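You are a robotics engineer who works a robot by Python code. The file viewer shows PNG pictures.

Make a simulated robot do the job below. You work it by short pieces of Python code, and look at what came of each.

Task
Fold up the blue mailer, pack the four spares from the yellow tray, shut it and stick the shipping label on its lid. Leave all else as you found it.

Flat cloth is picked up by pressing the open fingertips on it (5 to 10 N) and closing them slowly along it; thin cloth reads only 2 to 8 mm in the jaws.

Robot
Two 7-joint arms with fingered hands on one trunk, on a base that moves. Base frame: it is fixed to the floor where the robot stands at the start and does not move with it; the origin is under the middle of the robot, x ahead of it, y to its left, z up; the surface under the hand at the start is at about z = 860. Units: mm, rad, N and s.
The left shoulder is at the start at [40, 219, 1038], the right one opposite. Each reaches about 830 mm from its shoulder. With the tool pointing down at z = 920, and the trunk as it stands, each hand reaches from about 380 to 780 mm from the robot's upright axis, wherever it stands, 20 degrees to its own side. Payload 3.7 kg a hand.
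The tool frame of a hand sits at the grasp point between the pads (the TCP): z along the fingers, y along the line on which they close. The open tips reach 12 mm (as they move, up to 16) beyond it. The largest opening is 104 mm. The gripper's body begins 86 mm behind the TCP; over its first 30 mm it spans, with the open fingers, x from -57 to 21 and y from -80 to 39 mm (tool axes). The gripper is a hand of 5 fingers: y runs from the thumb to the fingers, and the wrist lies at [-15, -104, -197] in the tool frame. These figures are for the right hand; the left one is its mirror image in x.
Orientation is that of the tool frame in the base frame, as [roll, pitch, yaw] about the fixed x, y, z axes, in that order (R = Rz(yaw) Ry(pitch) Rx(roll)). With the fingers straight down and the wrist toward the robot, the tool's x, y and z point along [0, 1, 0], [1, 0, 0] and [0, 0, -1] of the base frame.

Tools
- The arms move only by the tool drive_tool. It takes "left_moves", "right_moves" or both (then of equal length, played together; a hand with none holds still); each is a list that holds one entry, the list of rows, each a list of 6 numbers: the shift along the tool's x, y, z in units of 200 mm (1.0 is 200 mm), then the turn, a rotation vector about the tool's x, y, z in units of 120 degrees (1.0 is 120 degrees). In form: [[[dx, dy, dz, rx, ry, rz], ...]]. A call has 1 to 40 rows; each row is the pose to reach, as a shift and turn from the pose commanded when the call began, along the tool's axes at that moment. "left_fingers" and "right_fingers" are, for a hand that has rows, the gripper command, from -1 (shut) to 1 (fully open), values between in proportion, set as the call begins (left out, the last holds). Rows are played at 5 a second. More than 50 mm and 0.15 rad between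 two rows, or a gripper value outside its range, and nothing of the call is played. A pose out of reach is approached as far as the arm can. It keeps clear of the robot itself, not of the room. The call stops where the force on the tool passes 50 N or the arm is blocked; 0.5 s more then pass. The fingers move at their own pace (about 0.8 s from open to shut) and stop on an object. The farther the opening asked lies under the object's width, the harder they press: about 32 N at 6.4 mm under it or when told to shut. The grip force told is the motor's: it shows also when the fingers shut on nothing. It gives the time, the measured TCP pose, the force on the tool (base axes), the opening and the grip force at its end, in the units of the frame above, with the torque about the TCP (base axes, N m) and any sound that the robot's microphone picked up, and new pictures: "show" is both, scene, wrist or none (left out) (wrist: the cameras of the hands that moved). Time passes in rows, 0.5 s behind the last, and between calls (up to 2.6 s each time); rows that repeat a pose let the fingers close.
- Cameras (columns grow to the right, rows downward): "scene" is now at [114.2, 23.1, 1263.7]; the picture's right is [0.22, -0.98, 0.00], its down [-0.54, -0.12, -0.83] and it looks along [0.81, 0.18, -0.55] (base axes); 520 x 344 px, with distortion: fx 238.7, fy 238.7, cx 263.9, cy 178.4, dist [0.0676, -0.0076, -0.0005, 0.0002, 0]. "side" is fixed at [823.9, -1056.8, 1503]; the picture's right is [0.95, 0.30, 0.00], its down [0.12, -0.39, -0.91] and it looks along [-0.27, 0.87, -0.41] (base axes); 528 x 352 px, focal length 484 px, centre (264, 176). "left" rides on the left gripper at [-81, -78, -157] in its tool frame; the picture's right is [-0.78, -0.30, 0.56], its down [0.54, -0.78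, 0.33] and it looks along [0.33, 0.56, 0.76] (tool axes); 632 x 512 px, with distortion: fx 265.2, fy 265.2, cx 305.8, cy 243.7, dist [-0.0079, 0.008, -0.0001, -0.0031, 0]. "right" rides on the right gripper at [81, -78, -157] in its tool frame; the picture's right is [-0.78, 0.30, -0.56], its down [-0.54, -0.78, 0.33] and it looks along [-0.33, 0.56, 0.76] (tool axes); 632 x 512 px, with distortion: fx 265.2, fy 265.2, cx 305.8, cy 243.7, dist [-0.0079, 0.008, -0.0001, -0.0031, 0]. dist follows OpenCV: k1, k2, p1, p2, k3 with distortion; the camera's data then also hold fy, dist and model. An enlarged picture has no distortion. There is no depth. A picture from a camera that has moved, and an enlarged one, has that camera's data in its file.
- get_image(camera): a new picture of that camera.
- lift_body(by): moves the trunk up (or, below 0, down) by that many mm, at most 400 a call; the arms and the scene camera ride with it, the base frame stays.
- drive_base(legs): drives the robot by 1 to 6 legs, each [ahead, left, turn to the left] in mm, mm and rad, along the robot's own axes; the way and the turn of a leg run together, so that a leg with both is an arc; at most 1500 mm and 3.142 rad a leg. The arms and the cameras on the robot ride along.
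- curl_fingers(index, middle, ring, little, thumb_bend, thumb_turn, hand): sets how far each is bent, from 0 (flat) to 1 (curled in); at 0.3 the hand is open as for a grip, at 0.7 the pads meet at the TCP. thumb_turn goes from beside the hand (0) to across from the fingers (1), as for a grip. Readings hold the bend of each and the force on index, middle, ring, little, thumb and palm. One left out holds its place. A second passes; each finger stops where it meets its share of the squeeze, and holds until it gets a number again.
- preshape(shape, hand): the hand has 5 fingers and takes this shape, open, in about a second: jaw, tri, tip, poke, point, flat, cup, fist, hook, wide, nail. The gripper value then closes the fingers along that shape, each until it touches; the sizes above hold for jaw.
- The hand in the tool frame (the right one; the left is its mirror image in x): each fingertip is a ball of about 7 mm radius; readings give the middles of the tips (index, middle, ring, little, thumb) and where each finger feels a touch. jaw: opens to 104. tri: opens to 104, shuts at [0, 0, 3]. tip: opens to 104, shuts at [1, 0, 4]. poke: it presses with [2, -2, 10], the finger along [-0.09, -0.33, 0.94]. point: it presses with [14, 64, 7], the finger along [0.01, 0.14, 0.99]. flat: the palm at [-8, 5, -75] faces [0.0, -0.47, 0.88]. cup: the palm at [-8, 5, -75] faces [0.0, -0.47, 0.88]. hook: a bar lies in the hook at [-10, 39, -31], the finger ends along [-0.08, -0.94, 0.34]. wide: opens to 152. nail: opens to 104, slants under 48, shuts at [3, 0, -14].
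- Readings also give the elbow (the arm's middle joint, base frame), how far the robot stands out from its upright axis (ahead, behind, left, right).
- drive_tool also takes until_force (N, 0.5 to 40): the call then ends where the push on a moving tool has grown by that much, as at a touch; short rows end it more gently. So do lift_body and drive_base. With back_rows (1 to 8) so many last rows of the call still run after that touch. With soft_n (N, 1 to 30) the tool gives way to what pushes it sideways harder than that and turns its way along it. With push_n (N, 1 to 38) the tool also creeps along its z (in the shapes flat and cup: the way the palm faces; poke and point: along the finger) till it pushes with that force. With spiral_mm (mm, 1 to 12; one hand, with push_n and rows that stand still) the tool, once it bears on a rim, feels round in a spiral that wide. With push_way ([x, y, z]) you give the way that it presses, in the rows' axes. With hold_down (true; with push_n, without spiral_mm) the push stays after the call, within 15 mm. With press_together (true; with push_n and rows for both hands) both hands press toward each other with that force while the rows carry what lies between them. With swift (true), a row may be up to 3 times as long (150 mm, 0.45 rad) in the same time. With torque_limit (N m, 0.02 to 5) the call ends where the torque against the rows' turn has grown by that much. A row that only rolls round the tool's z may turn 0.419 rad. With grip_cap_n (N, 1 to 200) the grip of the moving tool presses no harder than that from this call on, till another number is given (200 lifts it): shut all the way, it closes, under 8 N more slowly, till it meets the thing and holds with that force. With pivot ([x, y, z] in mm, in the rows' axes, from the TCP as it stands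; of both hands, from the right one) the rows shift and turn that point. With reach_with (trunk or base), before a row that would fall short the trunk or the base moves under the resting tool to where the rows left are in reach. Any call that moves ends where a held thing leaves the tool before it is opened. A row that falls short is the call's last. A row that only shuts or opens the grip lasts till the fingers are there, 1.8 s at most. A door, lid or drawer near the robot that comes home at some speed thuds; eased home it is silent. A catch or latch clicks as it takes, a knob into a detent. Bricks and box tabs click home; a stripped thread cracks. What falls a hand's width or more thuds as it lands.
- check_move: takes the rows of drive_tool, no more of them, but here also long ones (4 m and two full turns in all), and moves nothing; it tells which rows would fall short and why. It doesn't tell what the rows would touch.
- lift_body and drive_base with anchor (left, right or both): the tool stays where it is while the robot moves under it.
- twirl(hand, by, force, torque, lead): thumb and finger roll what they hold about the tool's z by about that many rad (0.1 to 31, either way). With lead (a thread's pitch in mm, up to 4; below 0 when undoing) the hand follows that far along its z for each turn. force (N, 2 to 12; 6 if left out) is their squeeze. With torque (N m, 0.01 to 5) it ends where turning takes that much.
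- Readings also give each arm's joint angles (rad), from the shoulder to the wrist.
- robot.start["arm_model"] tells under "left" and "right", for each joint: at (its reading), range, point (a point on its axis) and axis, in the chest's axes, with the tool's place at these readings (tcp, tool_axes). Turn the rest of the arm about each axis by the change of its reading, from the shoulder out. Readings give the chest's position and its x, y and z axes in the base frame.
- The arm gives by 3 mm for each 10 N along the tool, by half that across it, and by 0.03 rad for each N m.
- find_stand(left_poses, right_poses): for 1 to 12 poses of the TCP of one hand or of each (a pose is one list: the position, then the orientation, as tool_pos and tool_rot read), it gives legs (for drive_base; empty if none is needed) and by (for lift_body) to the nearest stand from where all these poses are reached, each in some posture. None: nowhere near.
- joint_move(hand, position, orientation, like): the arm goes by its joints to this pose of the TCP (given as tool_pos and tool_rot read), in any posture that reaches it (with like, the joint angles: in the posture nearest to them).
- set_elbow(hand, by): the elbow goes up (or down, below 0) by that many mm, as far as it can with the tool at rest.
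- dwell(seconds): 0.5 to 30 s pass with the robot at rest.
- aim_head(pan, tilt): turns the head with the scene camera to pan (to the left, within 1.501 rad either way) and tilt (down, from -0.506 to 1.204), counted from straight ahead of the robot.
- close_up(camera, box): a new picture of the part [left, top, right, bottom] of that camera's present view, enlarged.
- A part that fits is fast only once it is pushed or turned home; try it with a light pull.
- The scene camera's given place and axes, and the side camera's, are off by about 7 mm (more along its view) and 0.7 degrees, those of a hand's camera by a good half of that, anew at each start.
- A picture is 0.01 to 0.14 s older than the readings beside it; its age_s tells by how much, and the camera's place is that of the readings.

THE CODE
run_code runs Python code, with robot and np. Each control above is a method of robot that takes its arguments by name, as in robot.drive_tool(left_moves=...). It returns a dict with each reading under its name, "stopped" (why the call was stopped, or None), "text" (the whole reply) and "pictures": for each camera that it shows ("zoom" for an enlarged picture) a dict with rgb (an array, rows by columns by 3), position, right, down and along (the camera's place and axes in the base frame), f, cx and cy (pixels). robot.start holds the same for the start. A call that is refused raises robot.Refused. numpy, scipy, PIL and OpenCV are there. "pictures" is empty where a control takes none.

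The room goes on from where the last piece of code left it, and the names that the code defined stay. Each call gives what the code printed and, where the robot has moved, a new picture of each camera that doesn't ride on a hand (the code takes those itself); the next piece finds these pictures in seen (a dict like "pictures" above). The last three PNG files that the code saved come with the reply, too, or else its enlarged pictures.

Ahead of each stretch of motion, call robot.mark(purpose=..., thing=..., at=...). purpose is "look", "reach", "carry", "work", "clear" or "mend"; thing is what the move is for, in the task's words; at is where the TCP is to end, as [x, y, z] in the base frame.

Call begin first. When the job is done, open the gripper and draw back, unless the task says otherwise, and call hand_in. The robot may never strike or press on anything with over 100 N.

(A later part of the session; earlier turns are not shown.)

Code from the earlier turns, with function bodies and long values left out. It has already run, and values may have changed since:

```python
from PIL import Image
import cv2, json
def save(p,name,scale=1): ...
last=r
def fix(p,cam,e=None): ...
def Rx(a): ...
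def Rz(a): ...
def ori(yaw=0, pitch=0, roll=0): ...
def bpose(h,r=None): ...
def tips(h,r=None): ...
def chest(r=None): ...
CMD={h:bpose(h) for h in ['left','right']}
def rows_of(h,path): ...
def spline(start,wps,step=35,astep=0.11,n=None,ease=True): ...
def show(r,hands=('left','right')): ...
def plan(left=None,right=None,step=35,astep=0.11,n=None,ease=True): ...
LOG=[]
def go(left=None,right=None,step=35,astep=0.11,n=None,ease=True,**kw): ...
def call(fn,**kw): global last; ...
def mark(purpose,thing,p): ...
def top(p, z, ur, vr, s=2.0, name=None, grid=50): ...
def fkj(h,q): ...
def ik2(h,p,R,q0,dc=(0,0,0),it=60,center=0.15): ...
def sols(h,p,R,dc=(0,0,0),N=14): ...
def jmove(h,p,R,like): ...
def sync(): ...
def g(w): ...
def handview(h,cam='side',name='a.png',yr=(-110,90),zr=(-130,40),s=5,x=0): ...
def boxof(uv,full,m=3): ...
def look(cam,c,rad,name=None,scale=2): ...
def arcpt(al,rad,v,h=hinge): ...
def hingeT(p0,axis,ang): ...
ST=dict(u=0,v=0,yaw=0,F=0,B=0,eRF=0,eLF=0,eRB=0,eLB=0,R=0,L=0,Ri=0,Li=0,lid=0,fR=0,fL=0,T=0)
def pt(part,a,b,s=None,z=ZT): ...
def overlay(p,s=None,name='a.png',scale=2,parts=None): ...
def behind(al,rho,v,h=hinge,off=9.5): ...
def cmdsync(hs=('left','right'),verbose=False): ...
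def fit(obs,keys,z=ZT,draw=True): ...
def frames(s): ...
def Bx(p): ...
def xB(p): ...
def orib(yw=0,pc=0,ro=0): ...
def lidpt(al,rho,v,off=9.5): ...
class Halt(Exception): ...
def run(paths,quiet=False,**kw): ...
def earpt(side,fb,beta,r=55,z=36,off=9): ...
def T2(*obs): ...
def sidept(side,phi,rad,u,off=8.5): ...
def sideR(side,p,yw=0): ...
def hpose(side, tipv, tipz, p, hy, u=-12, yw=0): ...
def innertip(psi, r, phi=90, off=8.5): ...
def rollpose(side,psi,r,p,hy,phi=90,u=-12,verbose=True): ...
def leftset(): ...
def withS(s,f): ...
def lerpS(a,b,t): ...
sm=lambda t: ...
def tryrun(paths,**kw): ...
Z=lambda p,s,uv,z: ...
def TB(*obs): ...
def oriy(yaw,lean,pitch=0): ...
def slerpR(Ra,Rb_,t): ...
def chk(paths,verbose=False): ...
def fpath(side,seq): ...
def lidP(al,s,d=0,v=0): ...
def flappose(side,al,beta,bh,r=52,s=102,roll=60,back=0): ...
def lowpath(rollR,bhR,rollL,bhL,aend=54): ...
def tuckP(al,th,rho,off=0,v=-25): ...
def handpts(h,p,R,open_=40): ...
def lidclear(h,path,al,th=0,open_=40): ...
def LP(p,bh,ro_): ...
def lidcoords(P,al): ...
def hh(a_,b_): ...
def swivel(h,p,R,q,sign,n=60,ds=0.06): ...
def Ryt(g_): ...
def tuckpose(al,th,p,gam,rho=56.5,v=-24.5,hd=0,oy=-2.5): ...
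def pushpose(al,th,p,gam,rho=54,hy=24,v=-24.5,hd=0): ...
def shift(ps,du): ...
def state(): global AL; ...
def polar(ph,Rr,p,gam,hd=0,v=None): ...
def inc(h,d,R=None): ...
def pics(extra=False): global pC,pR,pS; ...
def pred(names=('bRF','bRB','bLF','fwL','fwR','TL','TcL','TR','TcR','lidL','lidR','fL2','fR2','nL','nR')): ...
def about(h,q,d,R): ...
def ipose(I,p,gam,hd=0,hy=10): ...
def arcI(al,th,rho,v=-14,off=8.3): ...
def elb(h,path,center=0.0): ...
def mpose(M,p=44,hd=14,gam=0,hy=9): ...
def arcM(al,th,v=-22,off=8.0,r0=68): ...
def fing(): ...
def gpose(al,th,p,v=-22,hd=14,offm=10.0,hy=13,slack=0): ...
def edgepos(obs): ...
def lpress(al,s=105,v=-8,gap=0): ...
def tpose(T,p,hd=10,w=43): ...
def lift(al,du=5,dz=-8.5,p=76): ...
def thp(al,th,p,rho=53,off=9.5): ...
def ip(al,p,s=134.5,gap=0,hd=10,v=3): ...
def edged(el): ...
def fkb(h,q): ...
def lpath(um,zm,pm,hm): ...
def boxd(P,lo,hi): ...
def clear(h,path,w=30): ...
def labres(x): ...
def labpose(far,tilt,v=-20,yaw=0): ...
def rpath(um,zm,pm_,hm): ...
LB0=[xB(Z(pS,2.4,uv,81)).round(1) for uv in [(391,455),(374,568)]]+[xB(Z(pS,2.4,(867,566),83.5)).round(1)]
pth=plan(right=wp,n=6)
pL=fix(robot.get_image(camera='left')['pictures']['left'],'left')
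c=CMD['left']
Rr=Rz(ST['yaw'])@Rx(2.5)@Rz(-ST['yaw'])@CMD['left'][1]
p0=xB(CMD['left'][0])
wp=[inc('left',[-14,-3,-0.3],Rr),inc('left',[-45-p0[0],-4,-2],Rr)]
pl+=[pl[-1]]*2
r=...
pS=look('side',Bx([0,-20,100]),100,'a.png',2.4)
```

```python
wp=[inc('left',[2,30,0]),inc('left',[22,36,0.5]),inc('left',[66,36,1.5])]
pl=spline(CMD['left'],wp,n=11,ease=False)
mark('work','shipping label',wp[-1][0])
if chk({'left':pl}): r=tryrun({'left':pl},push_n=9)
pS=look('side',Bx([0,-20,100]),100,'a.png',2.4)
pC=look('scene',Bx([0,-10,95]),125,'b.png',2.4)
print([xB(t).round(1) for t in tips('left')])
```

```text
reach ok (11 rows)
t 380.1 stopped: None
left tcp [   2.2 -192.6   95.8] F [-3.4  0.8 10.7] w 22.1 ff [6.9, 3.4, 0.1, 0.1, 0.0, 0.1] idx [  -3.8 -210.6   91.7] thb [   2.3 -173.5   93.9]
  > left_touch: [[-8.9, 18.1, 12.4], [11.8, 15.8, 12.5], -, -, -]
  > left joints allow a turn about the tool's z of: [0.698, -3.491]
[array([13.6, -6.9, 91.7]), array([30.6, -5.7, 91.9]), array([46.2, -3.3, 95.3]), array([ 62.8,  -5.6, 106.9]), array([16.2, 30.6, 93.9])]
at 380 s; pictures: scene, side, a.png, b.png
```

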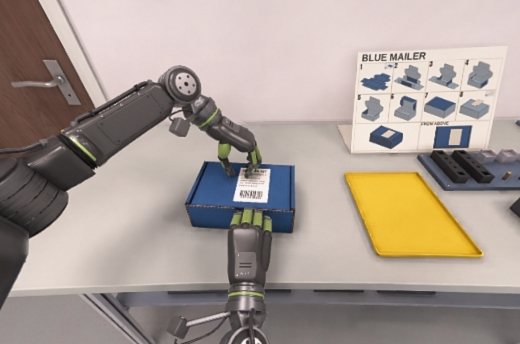

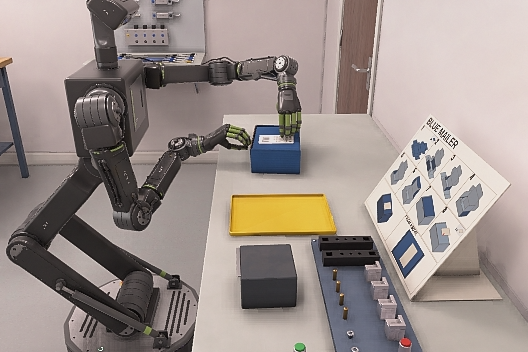

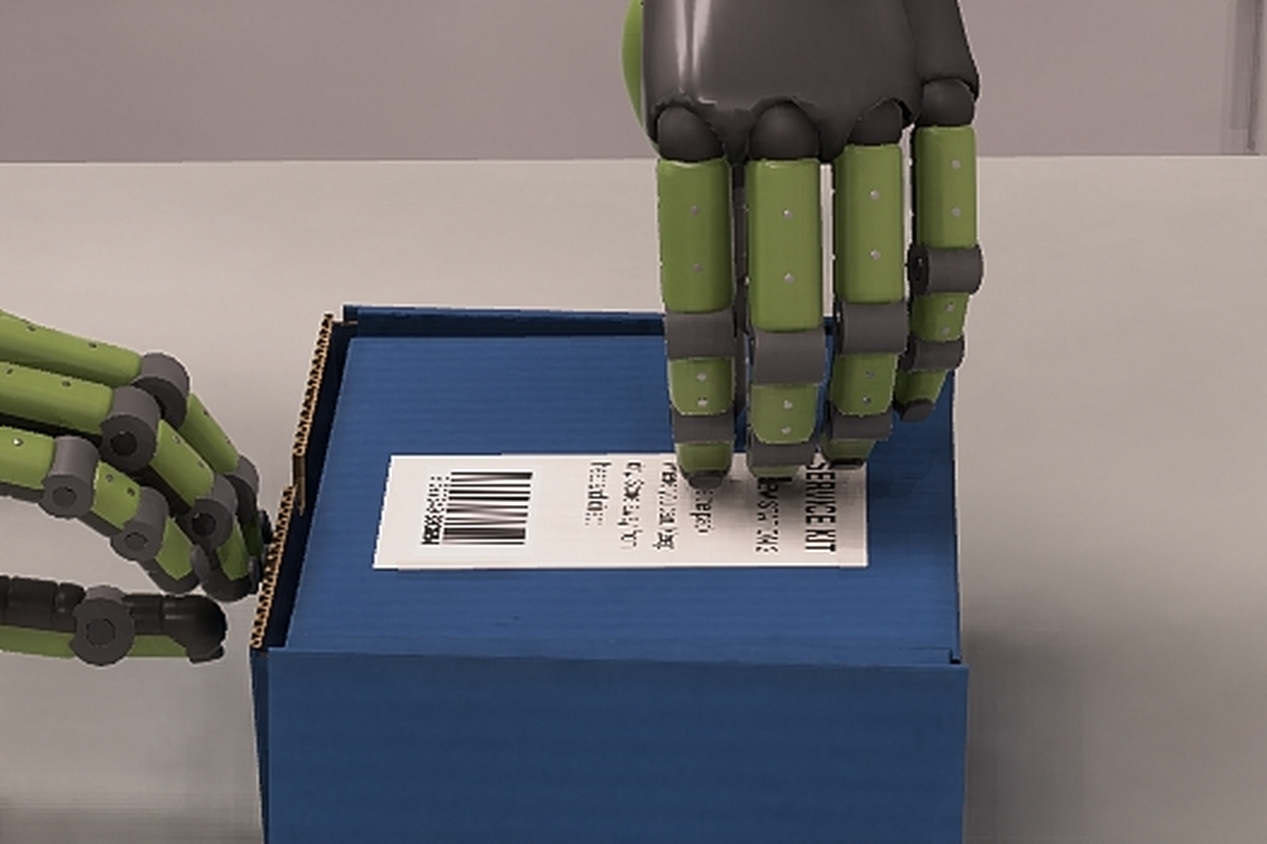

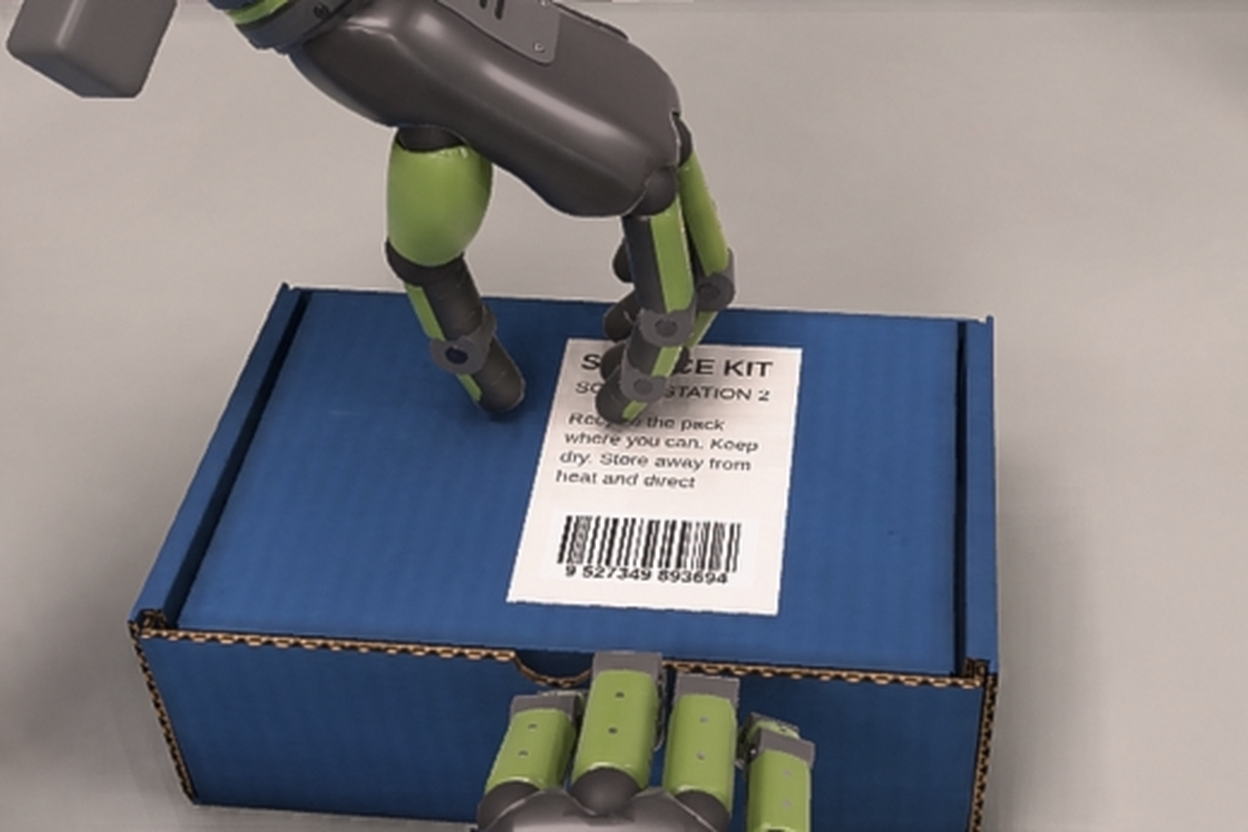

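```python
cmdsync(['left'])
wl=[(bpose('left')[0]+np.array([-3,4,30]),CMD['left'][1]),(np.array([-35,-120,175.]),orib(-75,5)),(np.array([-90,-10,205.]),orib(-60,10))]
wr=[inc('right',[-28,0,10]),(np.array([-180,-207,108.]),ori(1,68)),(np.array([-205,-210,140.]),ori(4,72))]
full=plan(left=wl,right=wr,step=30); n=len(full['left']); print(n)
print(clear('right',full['right'][:4],10),clear('right',full['right'][4:],104)); print(clear('left',full['left'][:4],22),clear('left',full['left'][4:],104))
print([o[1] for o in elb('right',full['right'])])
if chk(full):
    mark('clear','blue mailer',wl[-1][0])
    r=tryrun({h:p[:4] for h,p in full.items()})
    rest={h:p[4:] for h,p in full.items()}
    if r is not None and chk(rest): r=tryrun(rest,left_fingers=1,right_fingers=1)
pS=look('side',Bx([0,-20,60]),110,'a.png',2.4)
pC=look('scene',Bx([0,-5,70]),125,'b.png',2.4)
pL=fix(robot.get_image(camera='left')['pictures']['left'],'left'); save(pL,'c.png',2)
```

```text
10
[('mailer', 10), ('mailer', 20), ('mailer', 30), ('mailer', 41)] [('bench', 23), ('bench', 35), ('bench', 46), ('bench', 56), ('bench', 65), ('bench', 73)]
[('mailer', 14), ('mailer', 32), ('mailer', 49), ('mailer', 66)] [('mailer', 76), ('mailer', 92), ('mailer', 103), ('mailer', 110), ('mailer', 115), ('mailer', 118)]
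[242, 248, 253, 257, 260, 263, 265, 265, 266, 266]
right hand would fall short: row 8, 9, 10 (row 8: the arm would meet the robot's body; short by 6.0 mm and 0.017 rad; the last pose is in reach with the trunk moved by 50.0 mm; with reach_with the robot looks for a place from which the rows are in reach)
left fingertips at the last pose, as now bent (base frame): [[280.0, 558.0, 1064.0], [292.0, 570.0, 1064.0], [303.0, 582.0, 1068.0], [315.0, 592.0, 1080.0], [259.0, 588.0, 1058.0]]
right fingertips at the last pose, as now bent (base frame): [[233.0, 357.0, 1009.0], [239.0, 341.0, 1008.0], [244.0, 326.0, 1010.0], [239.0, 307.0, 1016.0], [227.0, 348.0, 985.0]]
at 380 s; pictures: scene, side, a.png, b.png, c.png
```

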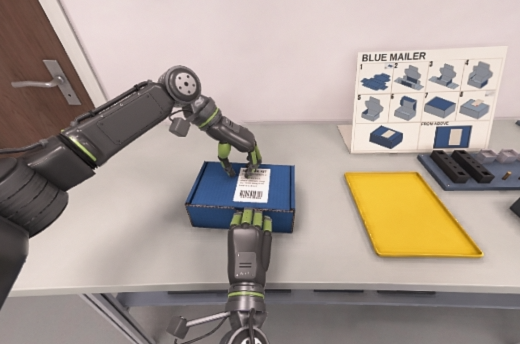

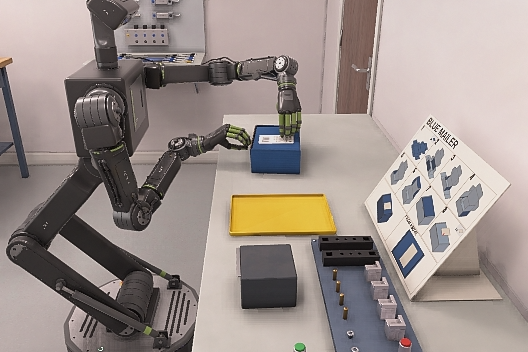

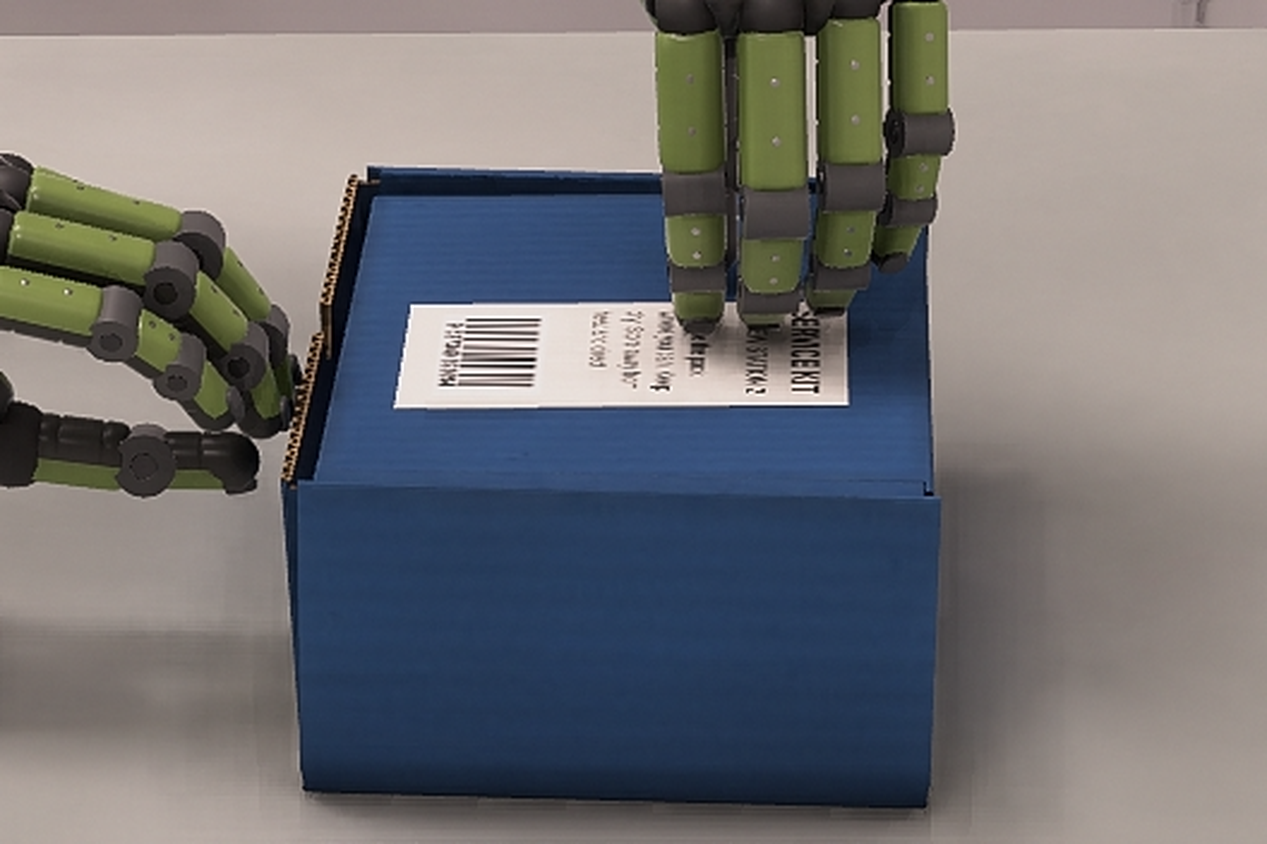

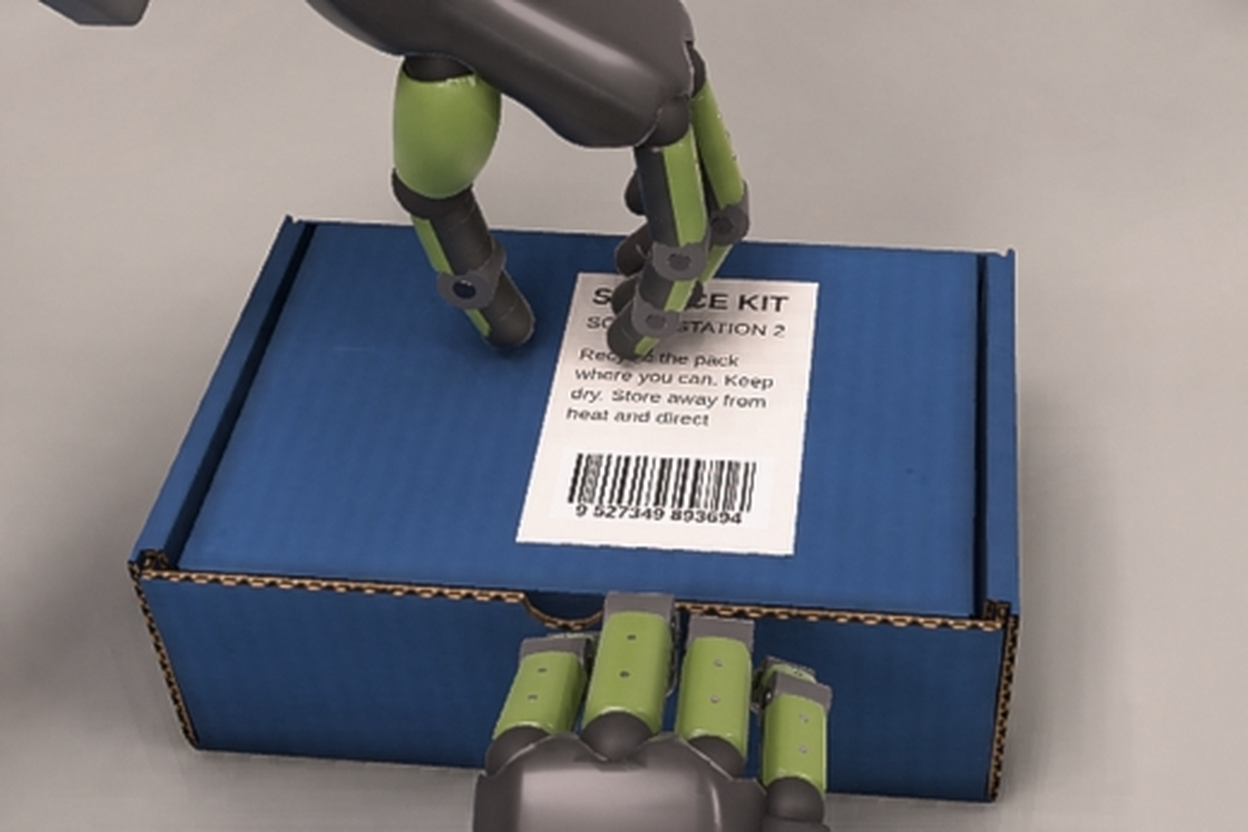

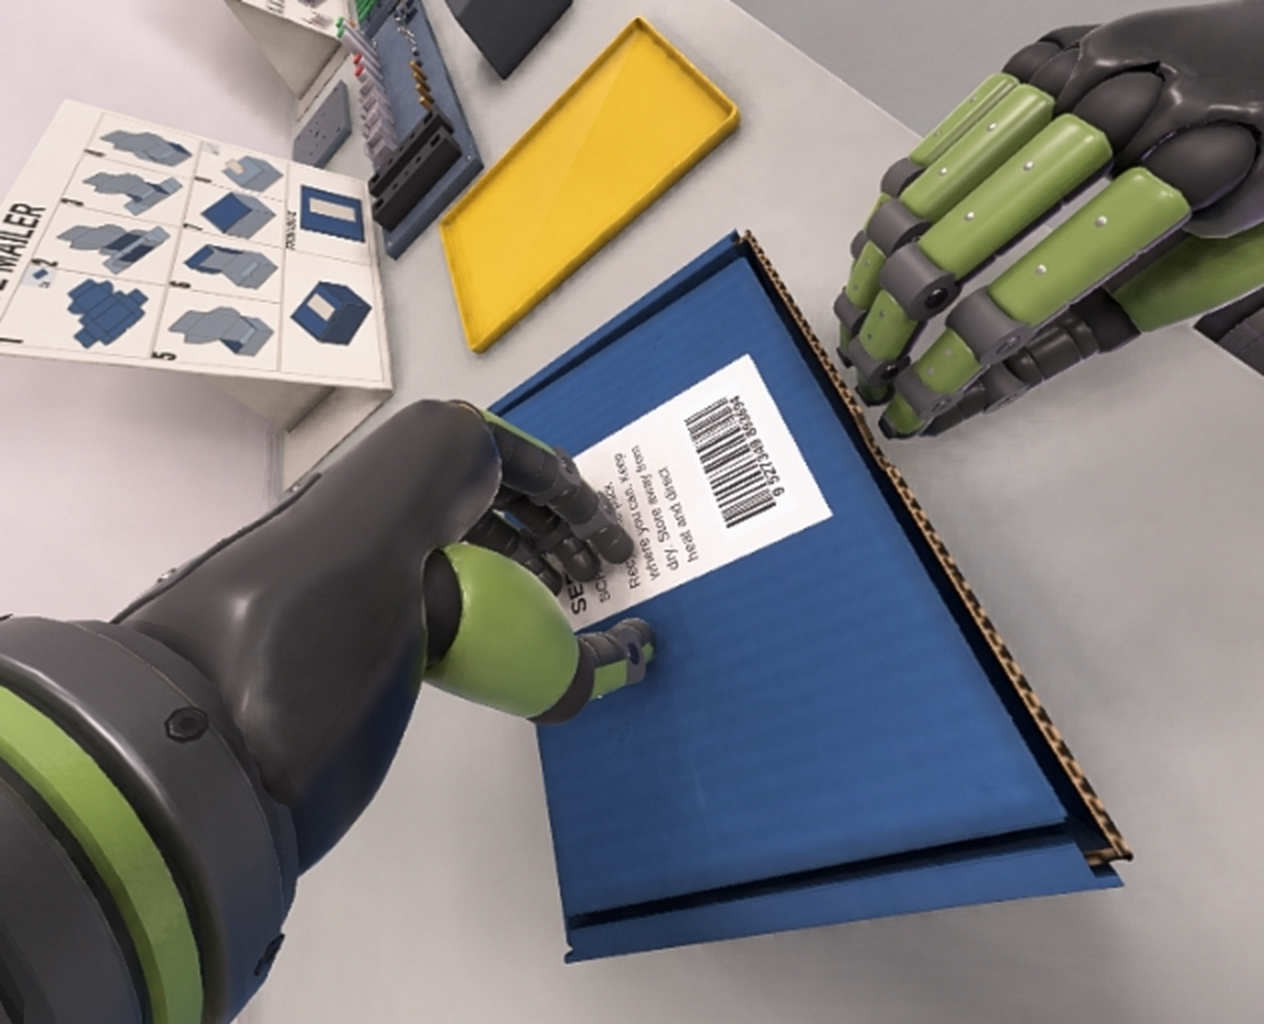

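```python
cands=[[inc('right',[-28,0,10]),(np.array([-178,-225,100.]),ori(10,72)),(np.array([-200,-250,120.]),ori(22,80))],
       [inc('right',[-28,0,10]),(np.array([-172,-215,102.]),ori(8,72)),(np.array([-188,-225,130.]),ori(18,78))],
       [inc('right',[-28,0,10]),(np.array([-165,-207,105.]),ori(4,70)),(np.array([-170,-205,145.]),ori(12,74))]]
sel=None
for wr in cands:
    full=plan(left=wl,right=wr,step=30)
    cl=min(d for k,d in clear('right',full['right'][4:],104)); eb=min(o[1] for o in elb('right',full['right'])); wb=min(edged(P+R@np.array([-15,-104,-197])) for P,R in full['right'])
    print(cl,eb,wb,end=' ')
    if chk(full) and cl>15 and eb>90 and wb>80: sel=full; break
if sel is not None:
    mark('clear','blue mailer',wl[-1][0])
    r=tryrun({h:p[:4] for h,p in sel.items()})
    rest={h:p[4:] for h,p in sel.items()}
    if r is not None and chk(rest): r=tryrun(rest,left_fingers=1,right_fingers=1)
pS=look('side',Bx([0,-20,60]),110,'a.png',2.4)
pC=look('scene',Bx([0,-5,70]),125,'b.png',2.4)
pL=fix(robot.get_image(camera='left')['pictures']['left'],'left'); save(pL,'c.png',2)
```

```text
23 244 142 reach ok (10 rows)
t 382.1 stopped: None
left tcp [ -21.9 -148.6  161.6] F [ 0.7 -0.7  0.2] w 22.7 ff [0.0, 0.0, 0.0, 0.1, 0.1, 0.0] idx [ -25.9 -167.3  158.8] thb [ -23.8 -129.7  158.4]
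right tcp [-166.5 -213.5   84. ] F [-0.7  0.6 -1.1] w 10.3 ff [0.0, 0.1, 0.0, 0.0, 0.0, 0.0] idx [-159.  -207.3   93.4] thb [-167.6 -213.    70.9]
  > left joints allow a turn about the tool's z of: [1.047, -3.665]
  > right joints allow a turn about the tool's z of: [0.524, -4.363]
reach ok (6 rows)
t 383.8 stopped: None
left tcp [-91.  -10.9 206.2] F [ 0.2 -0.3 -0.2] w 102.0 ff [0.0, 0.1, 0.0, 0.0, 0.1, 0.0] idx [-71.8 -67.3 212.8] thb [-114.7   41.8  194.2]
right tcp [-203.2 -249.3  119.6] F [0.4 1.  0.2] w 101.8 ff [0.1, 0.0, 0.0, 0.1, 0.0, 0.0] idx [-192.4 -238.2  175.7] thb [-213.  -252.3   60.8]
  > left joints allow a turn about the tool's z of: [2.269, -3.665]
  > right joints allow a turn about the tool's z of: [0.698, -0.698]
at 384 s; pictures: scene, side, a.png, b.png, c.png
```

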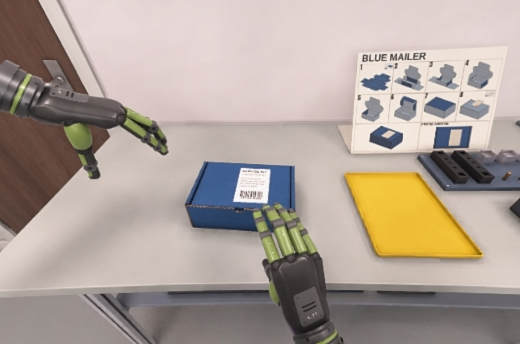

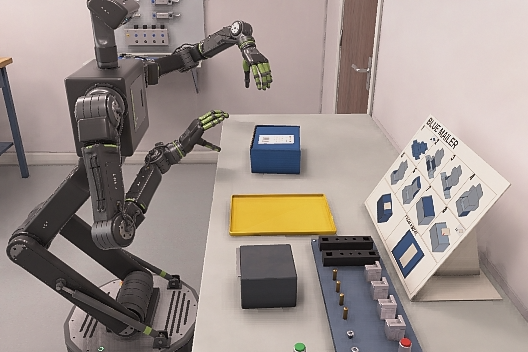

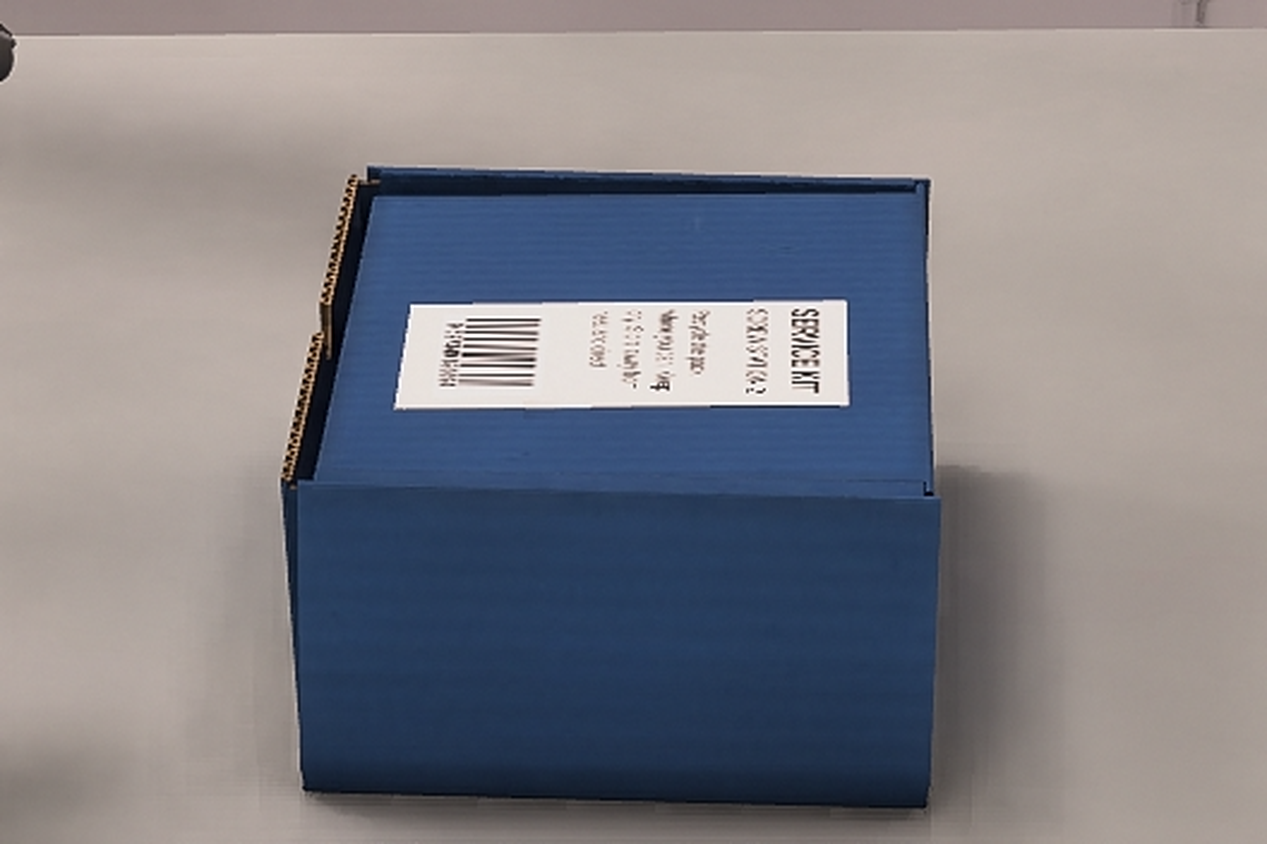

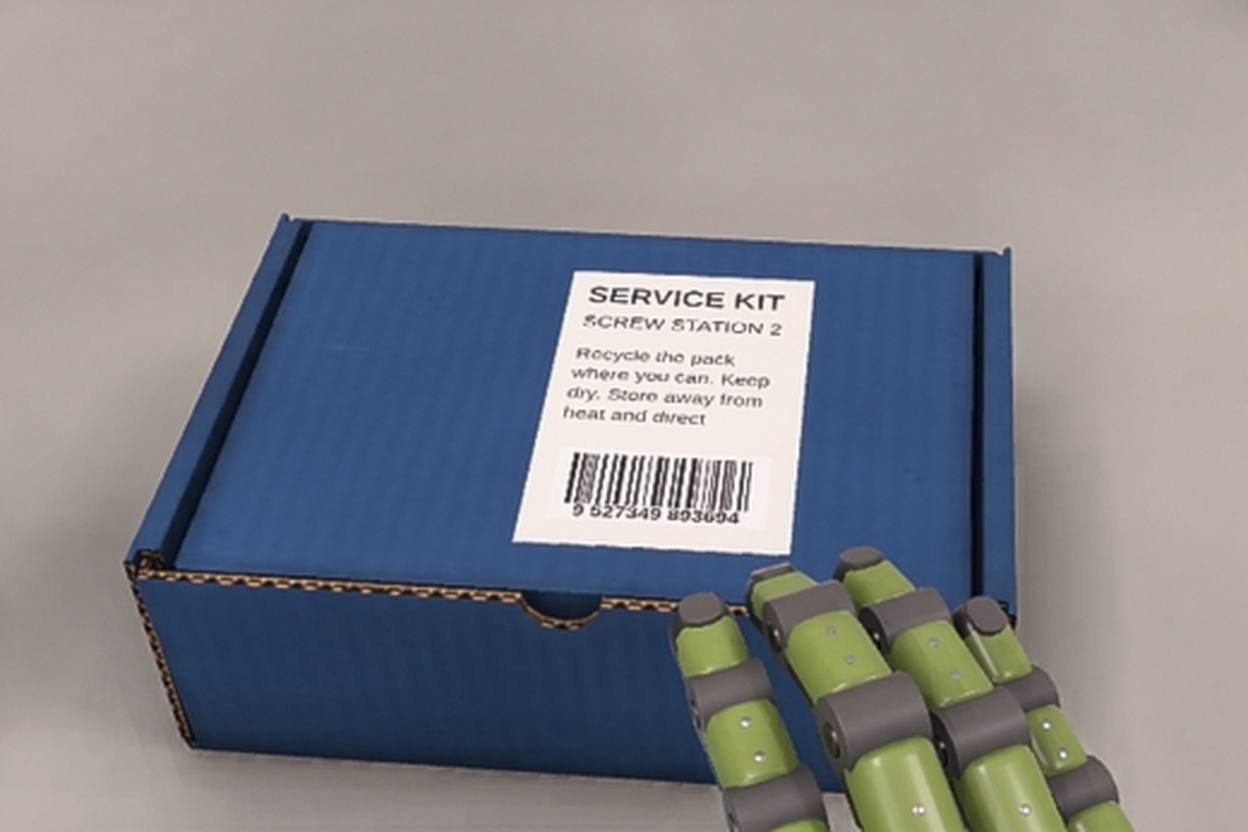

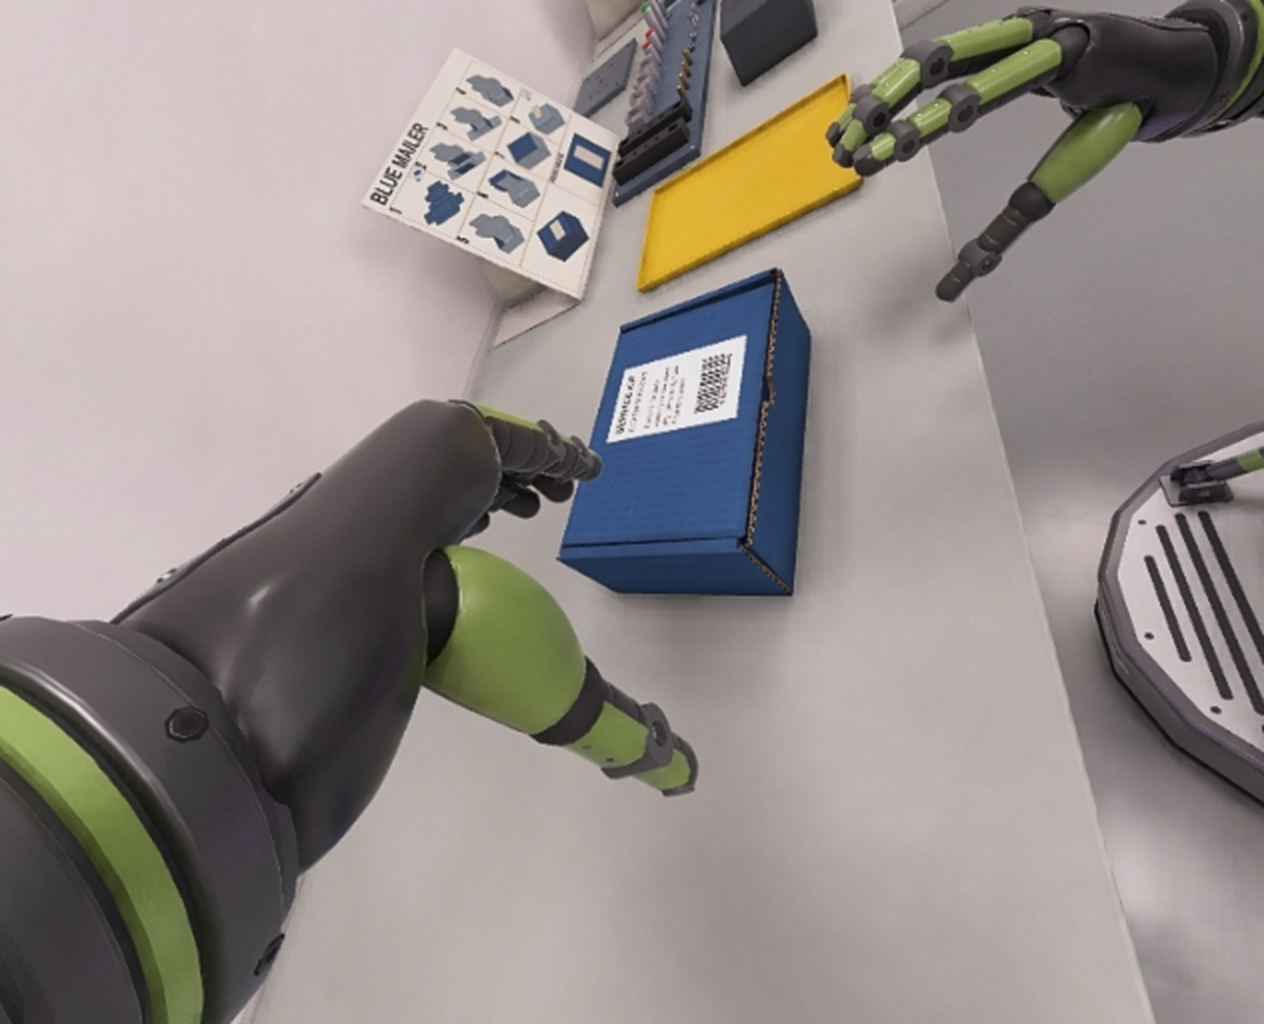

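```python
a=np.asarray(robot.start['pictures']['side']['rgb']).astype(np.uint8); b=np.asarray(robot.get_image(camera='side')['pictures']['side']['rgb']).astype(np.uint8)
d=np.clip(np.abs(a.astype(int)-b.astype(int)).max(2)*3,0,255).astype(np.uint8)
Image.fromarray(cv2.resize(np.hstack([a[:,170:],b[:,170:],np.dstack([d]*3)[:,170:]]),None,fx=1.6,fy=1.6)).save('a.png')
for r in LOG:
    for l in r.get('text','').split('\n'):
        if any(k in l.lower() for k in ('leant','thud','crack','bump','blocked','sound','heard','click','passed 50','struck')): print(r.get('clock'),l[:160])
```

```text
181.4 heard: click, click
185.8 heard: click, click
190.4 heard: click, click
222.3 heard: click, click
225.8 heard: click, click
233.6 heard: click, click
317.3 the right wrist leant on something, up to 5 N
at 384 s; pictures: a.png
```

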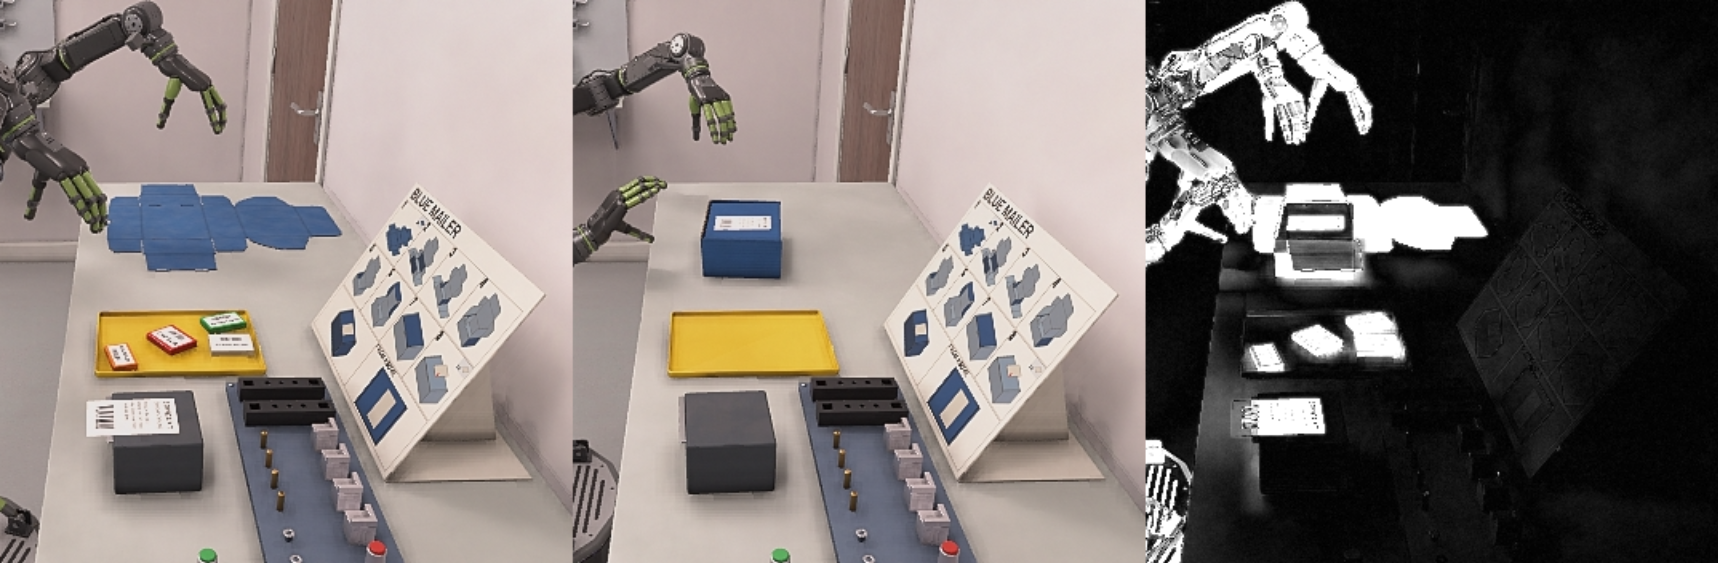

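Request:
hand_in()

```text
Handed in.
```

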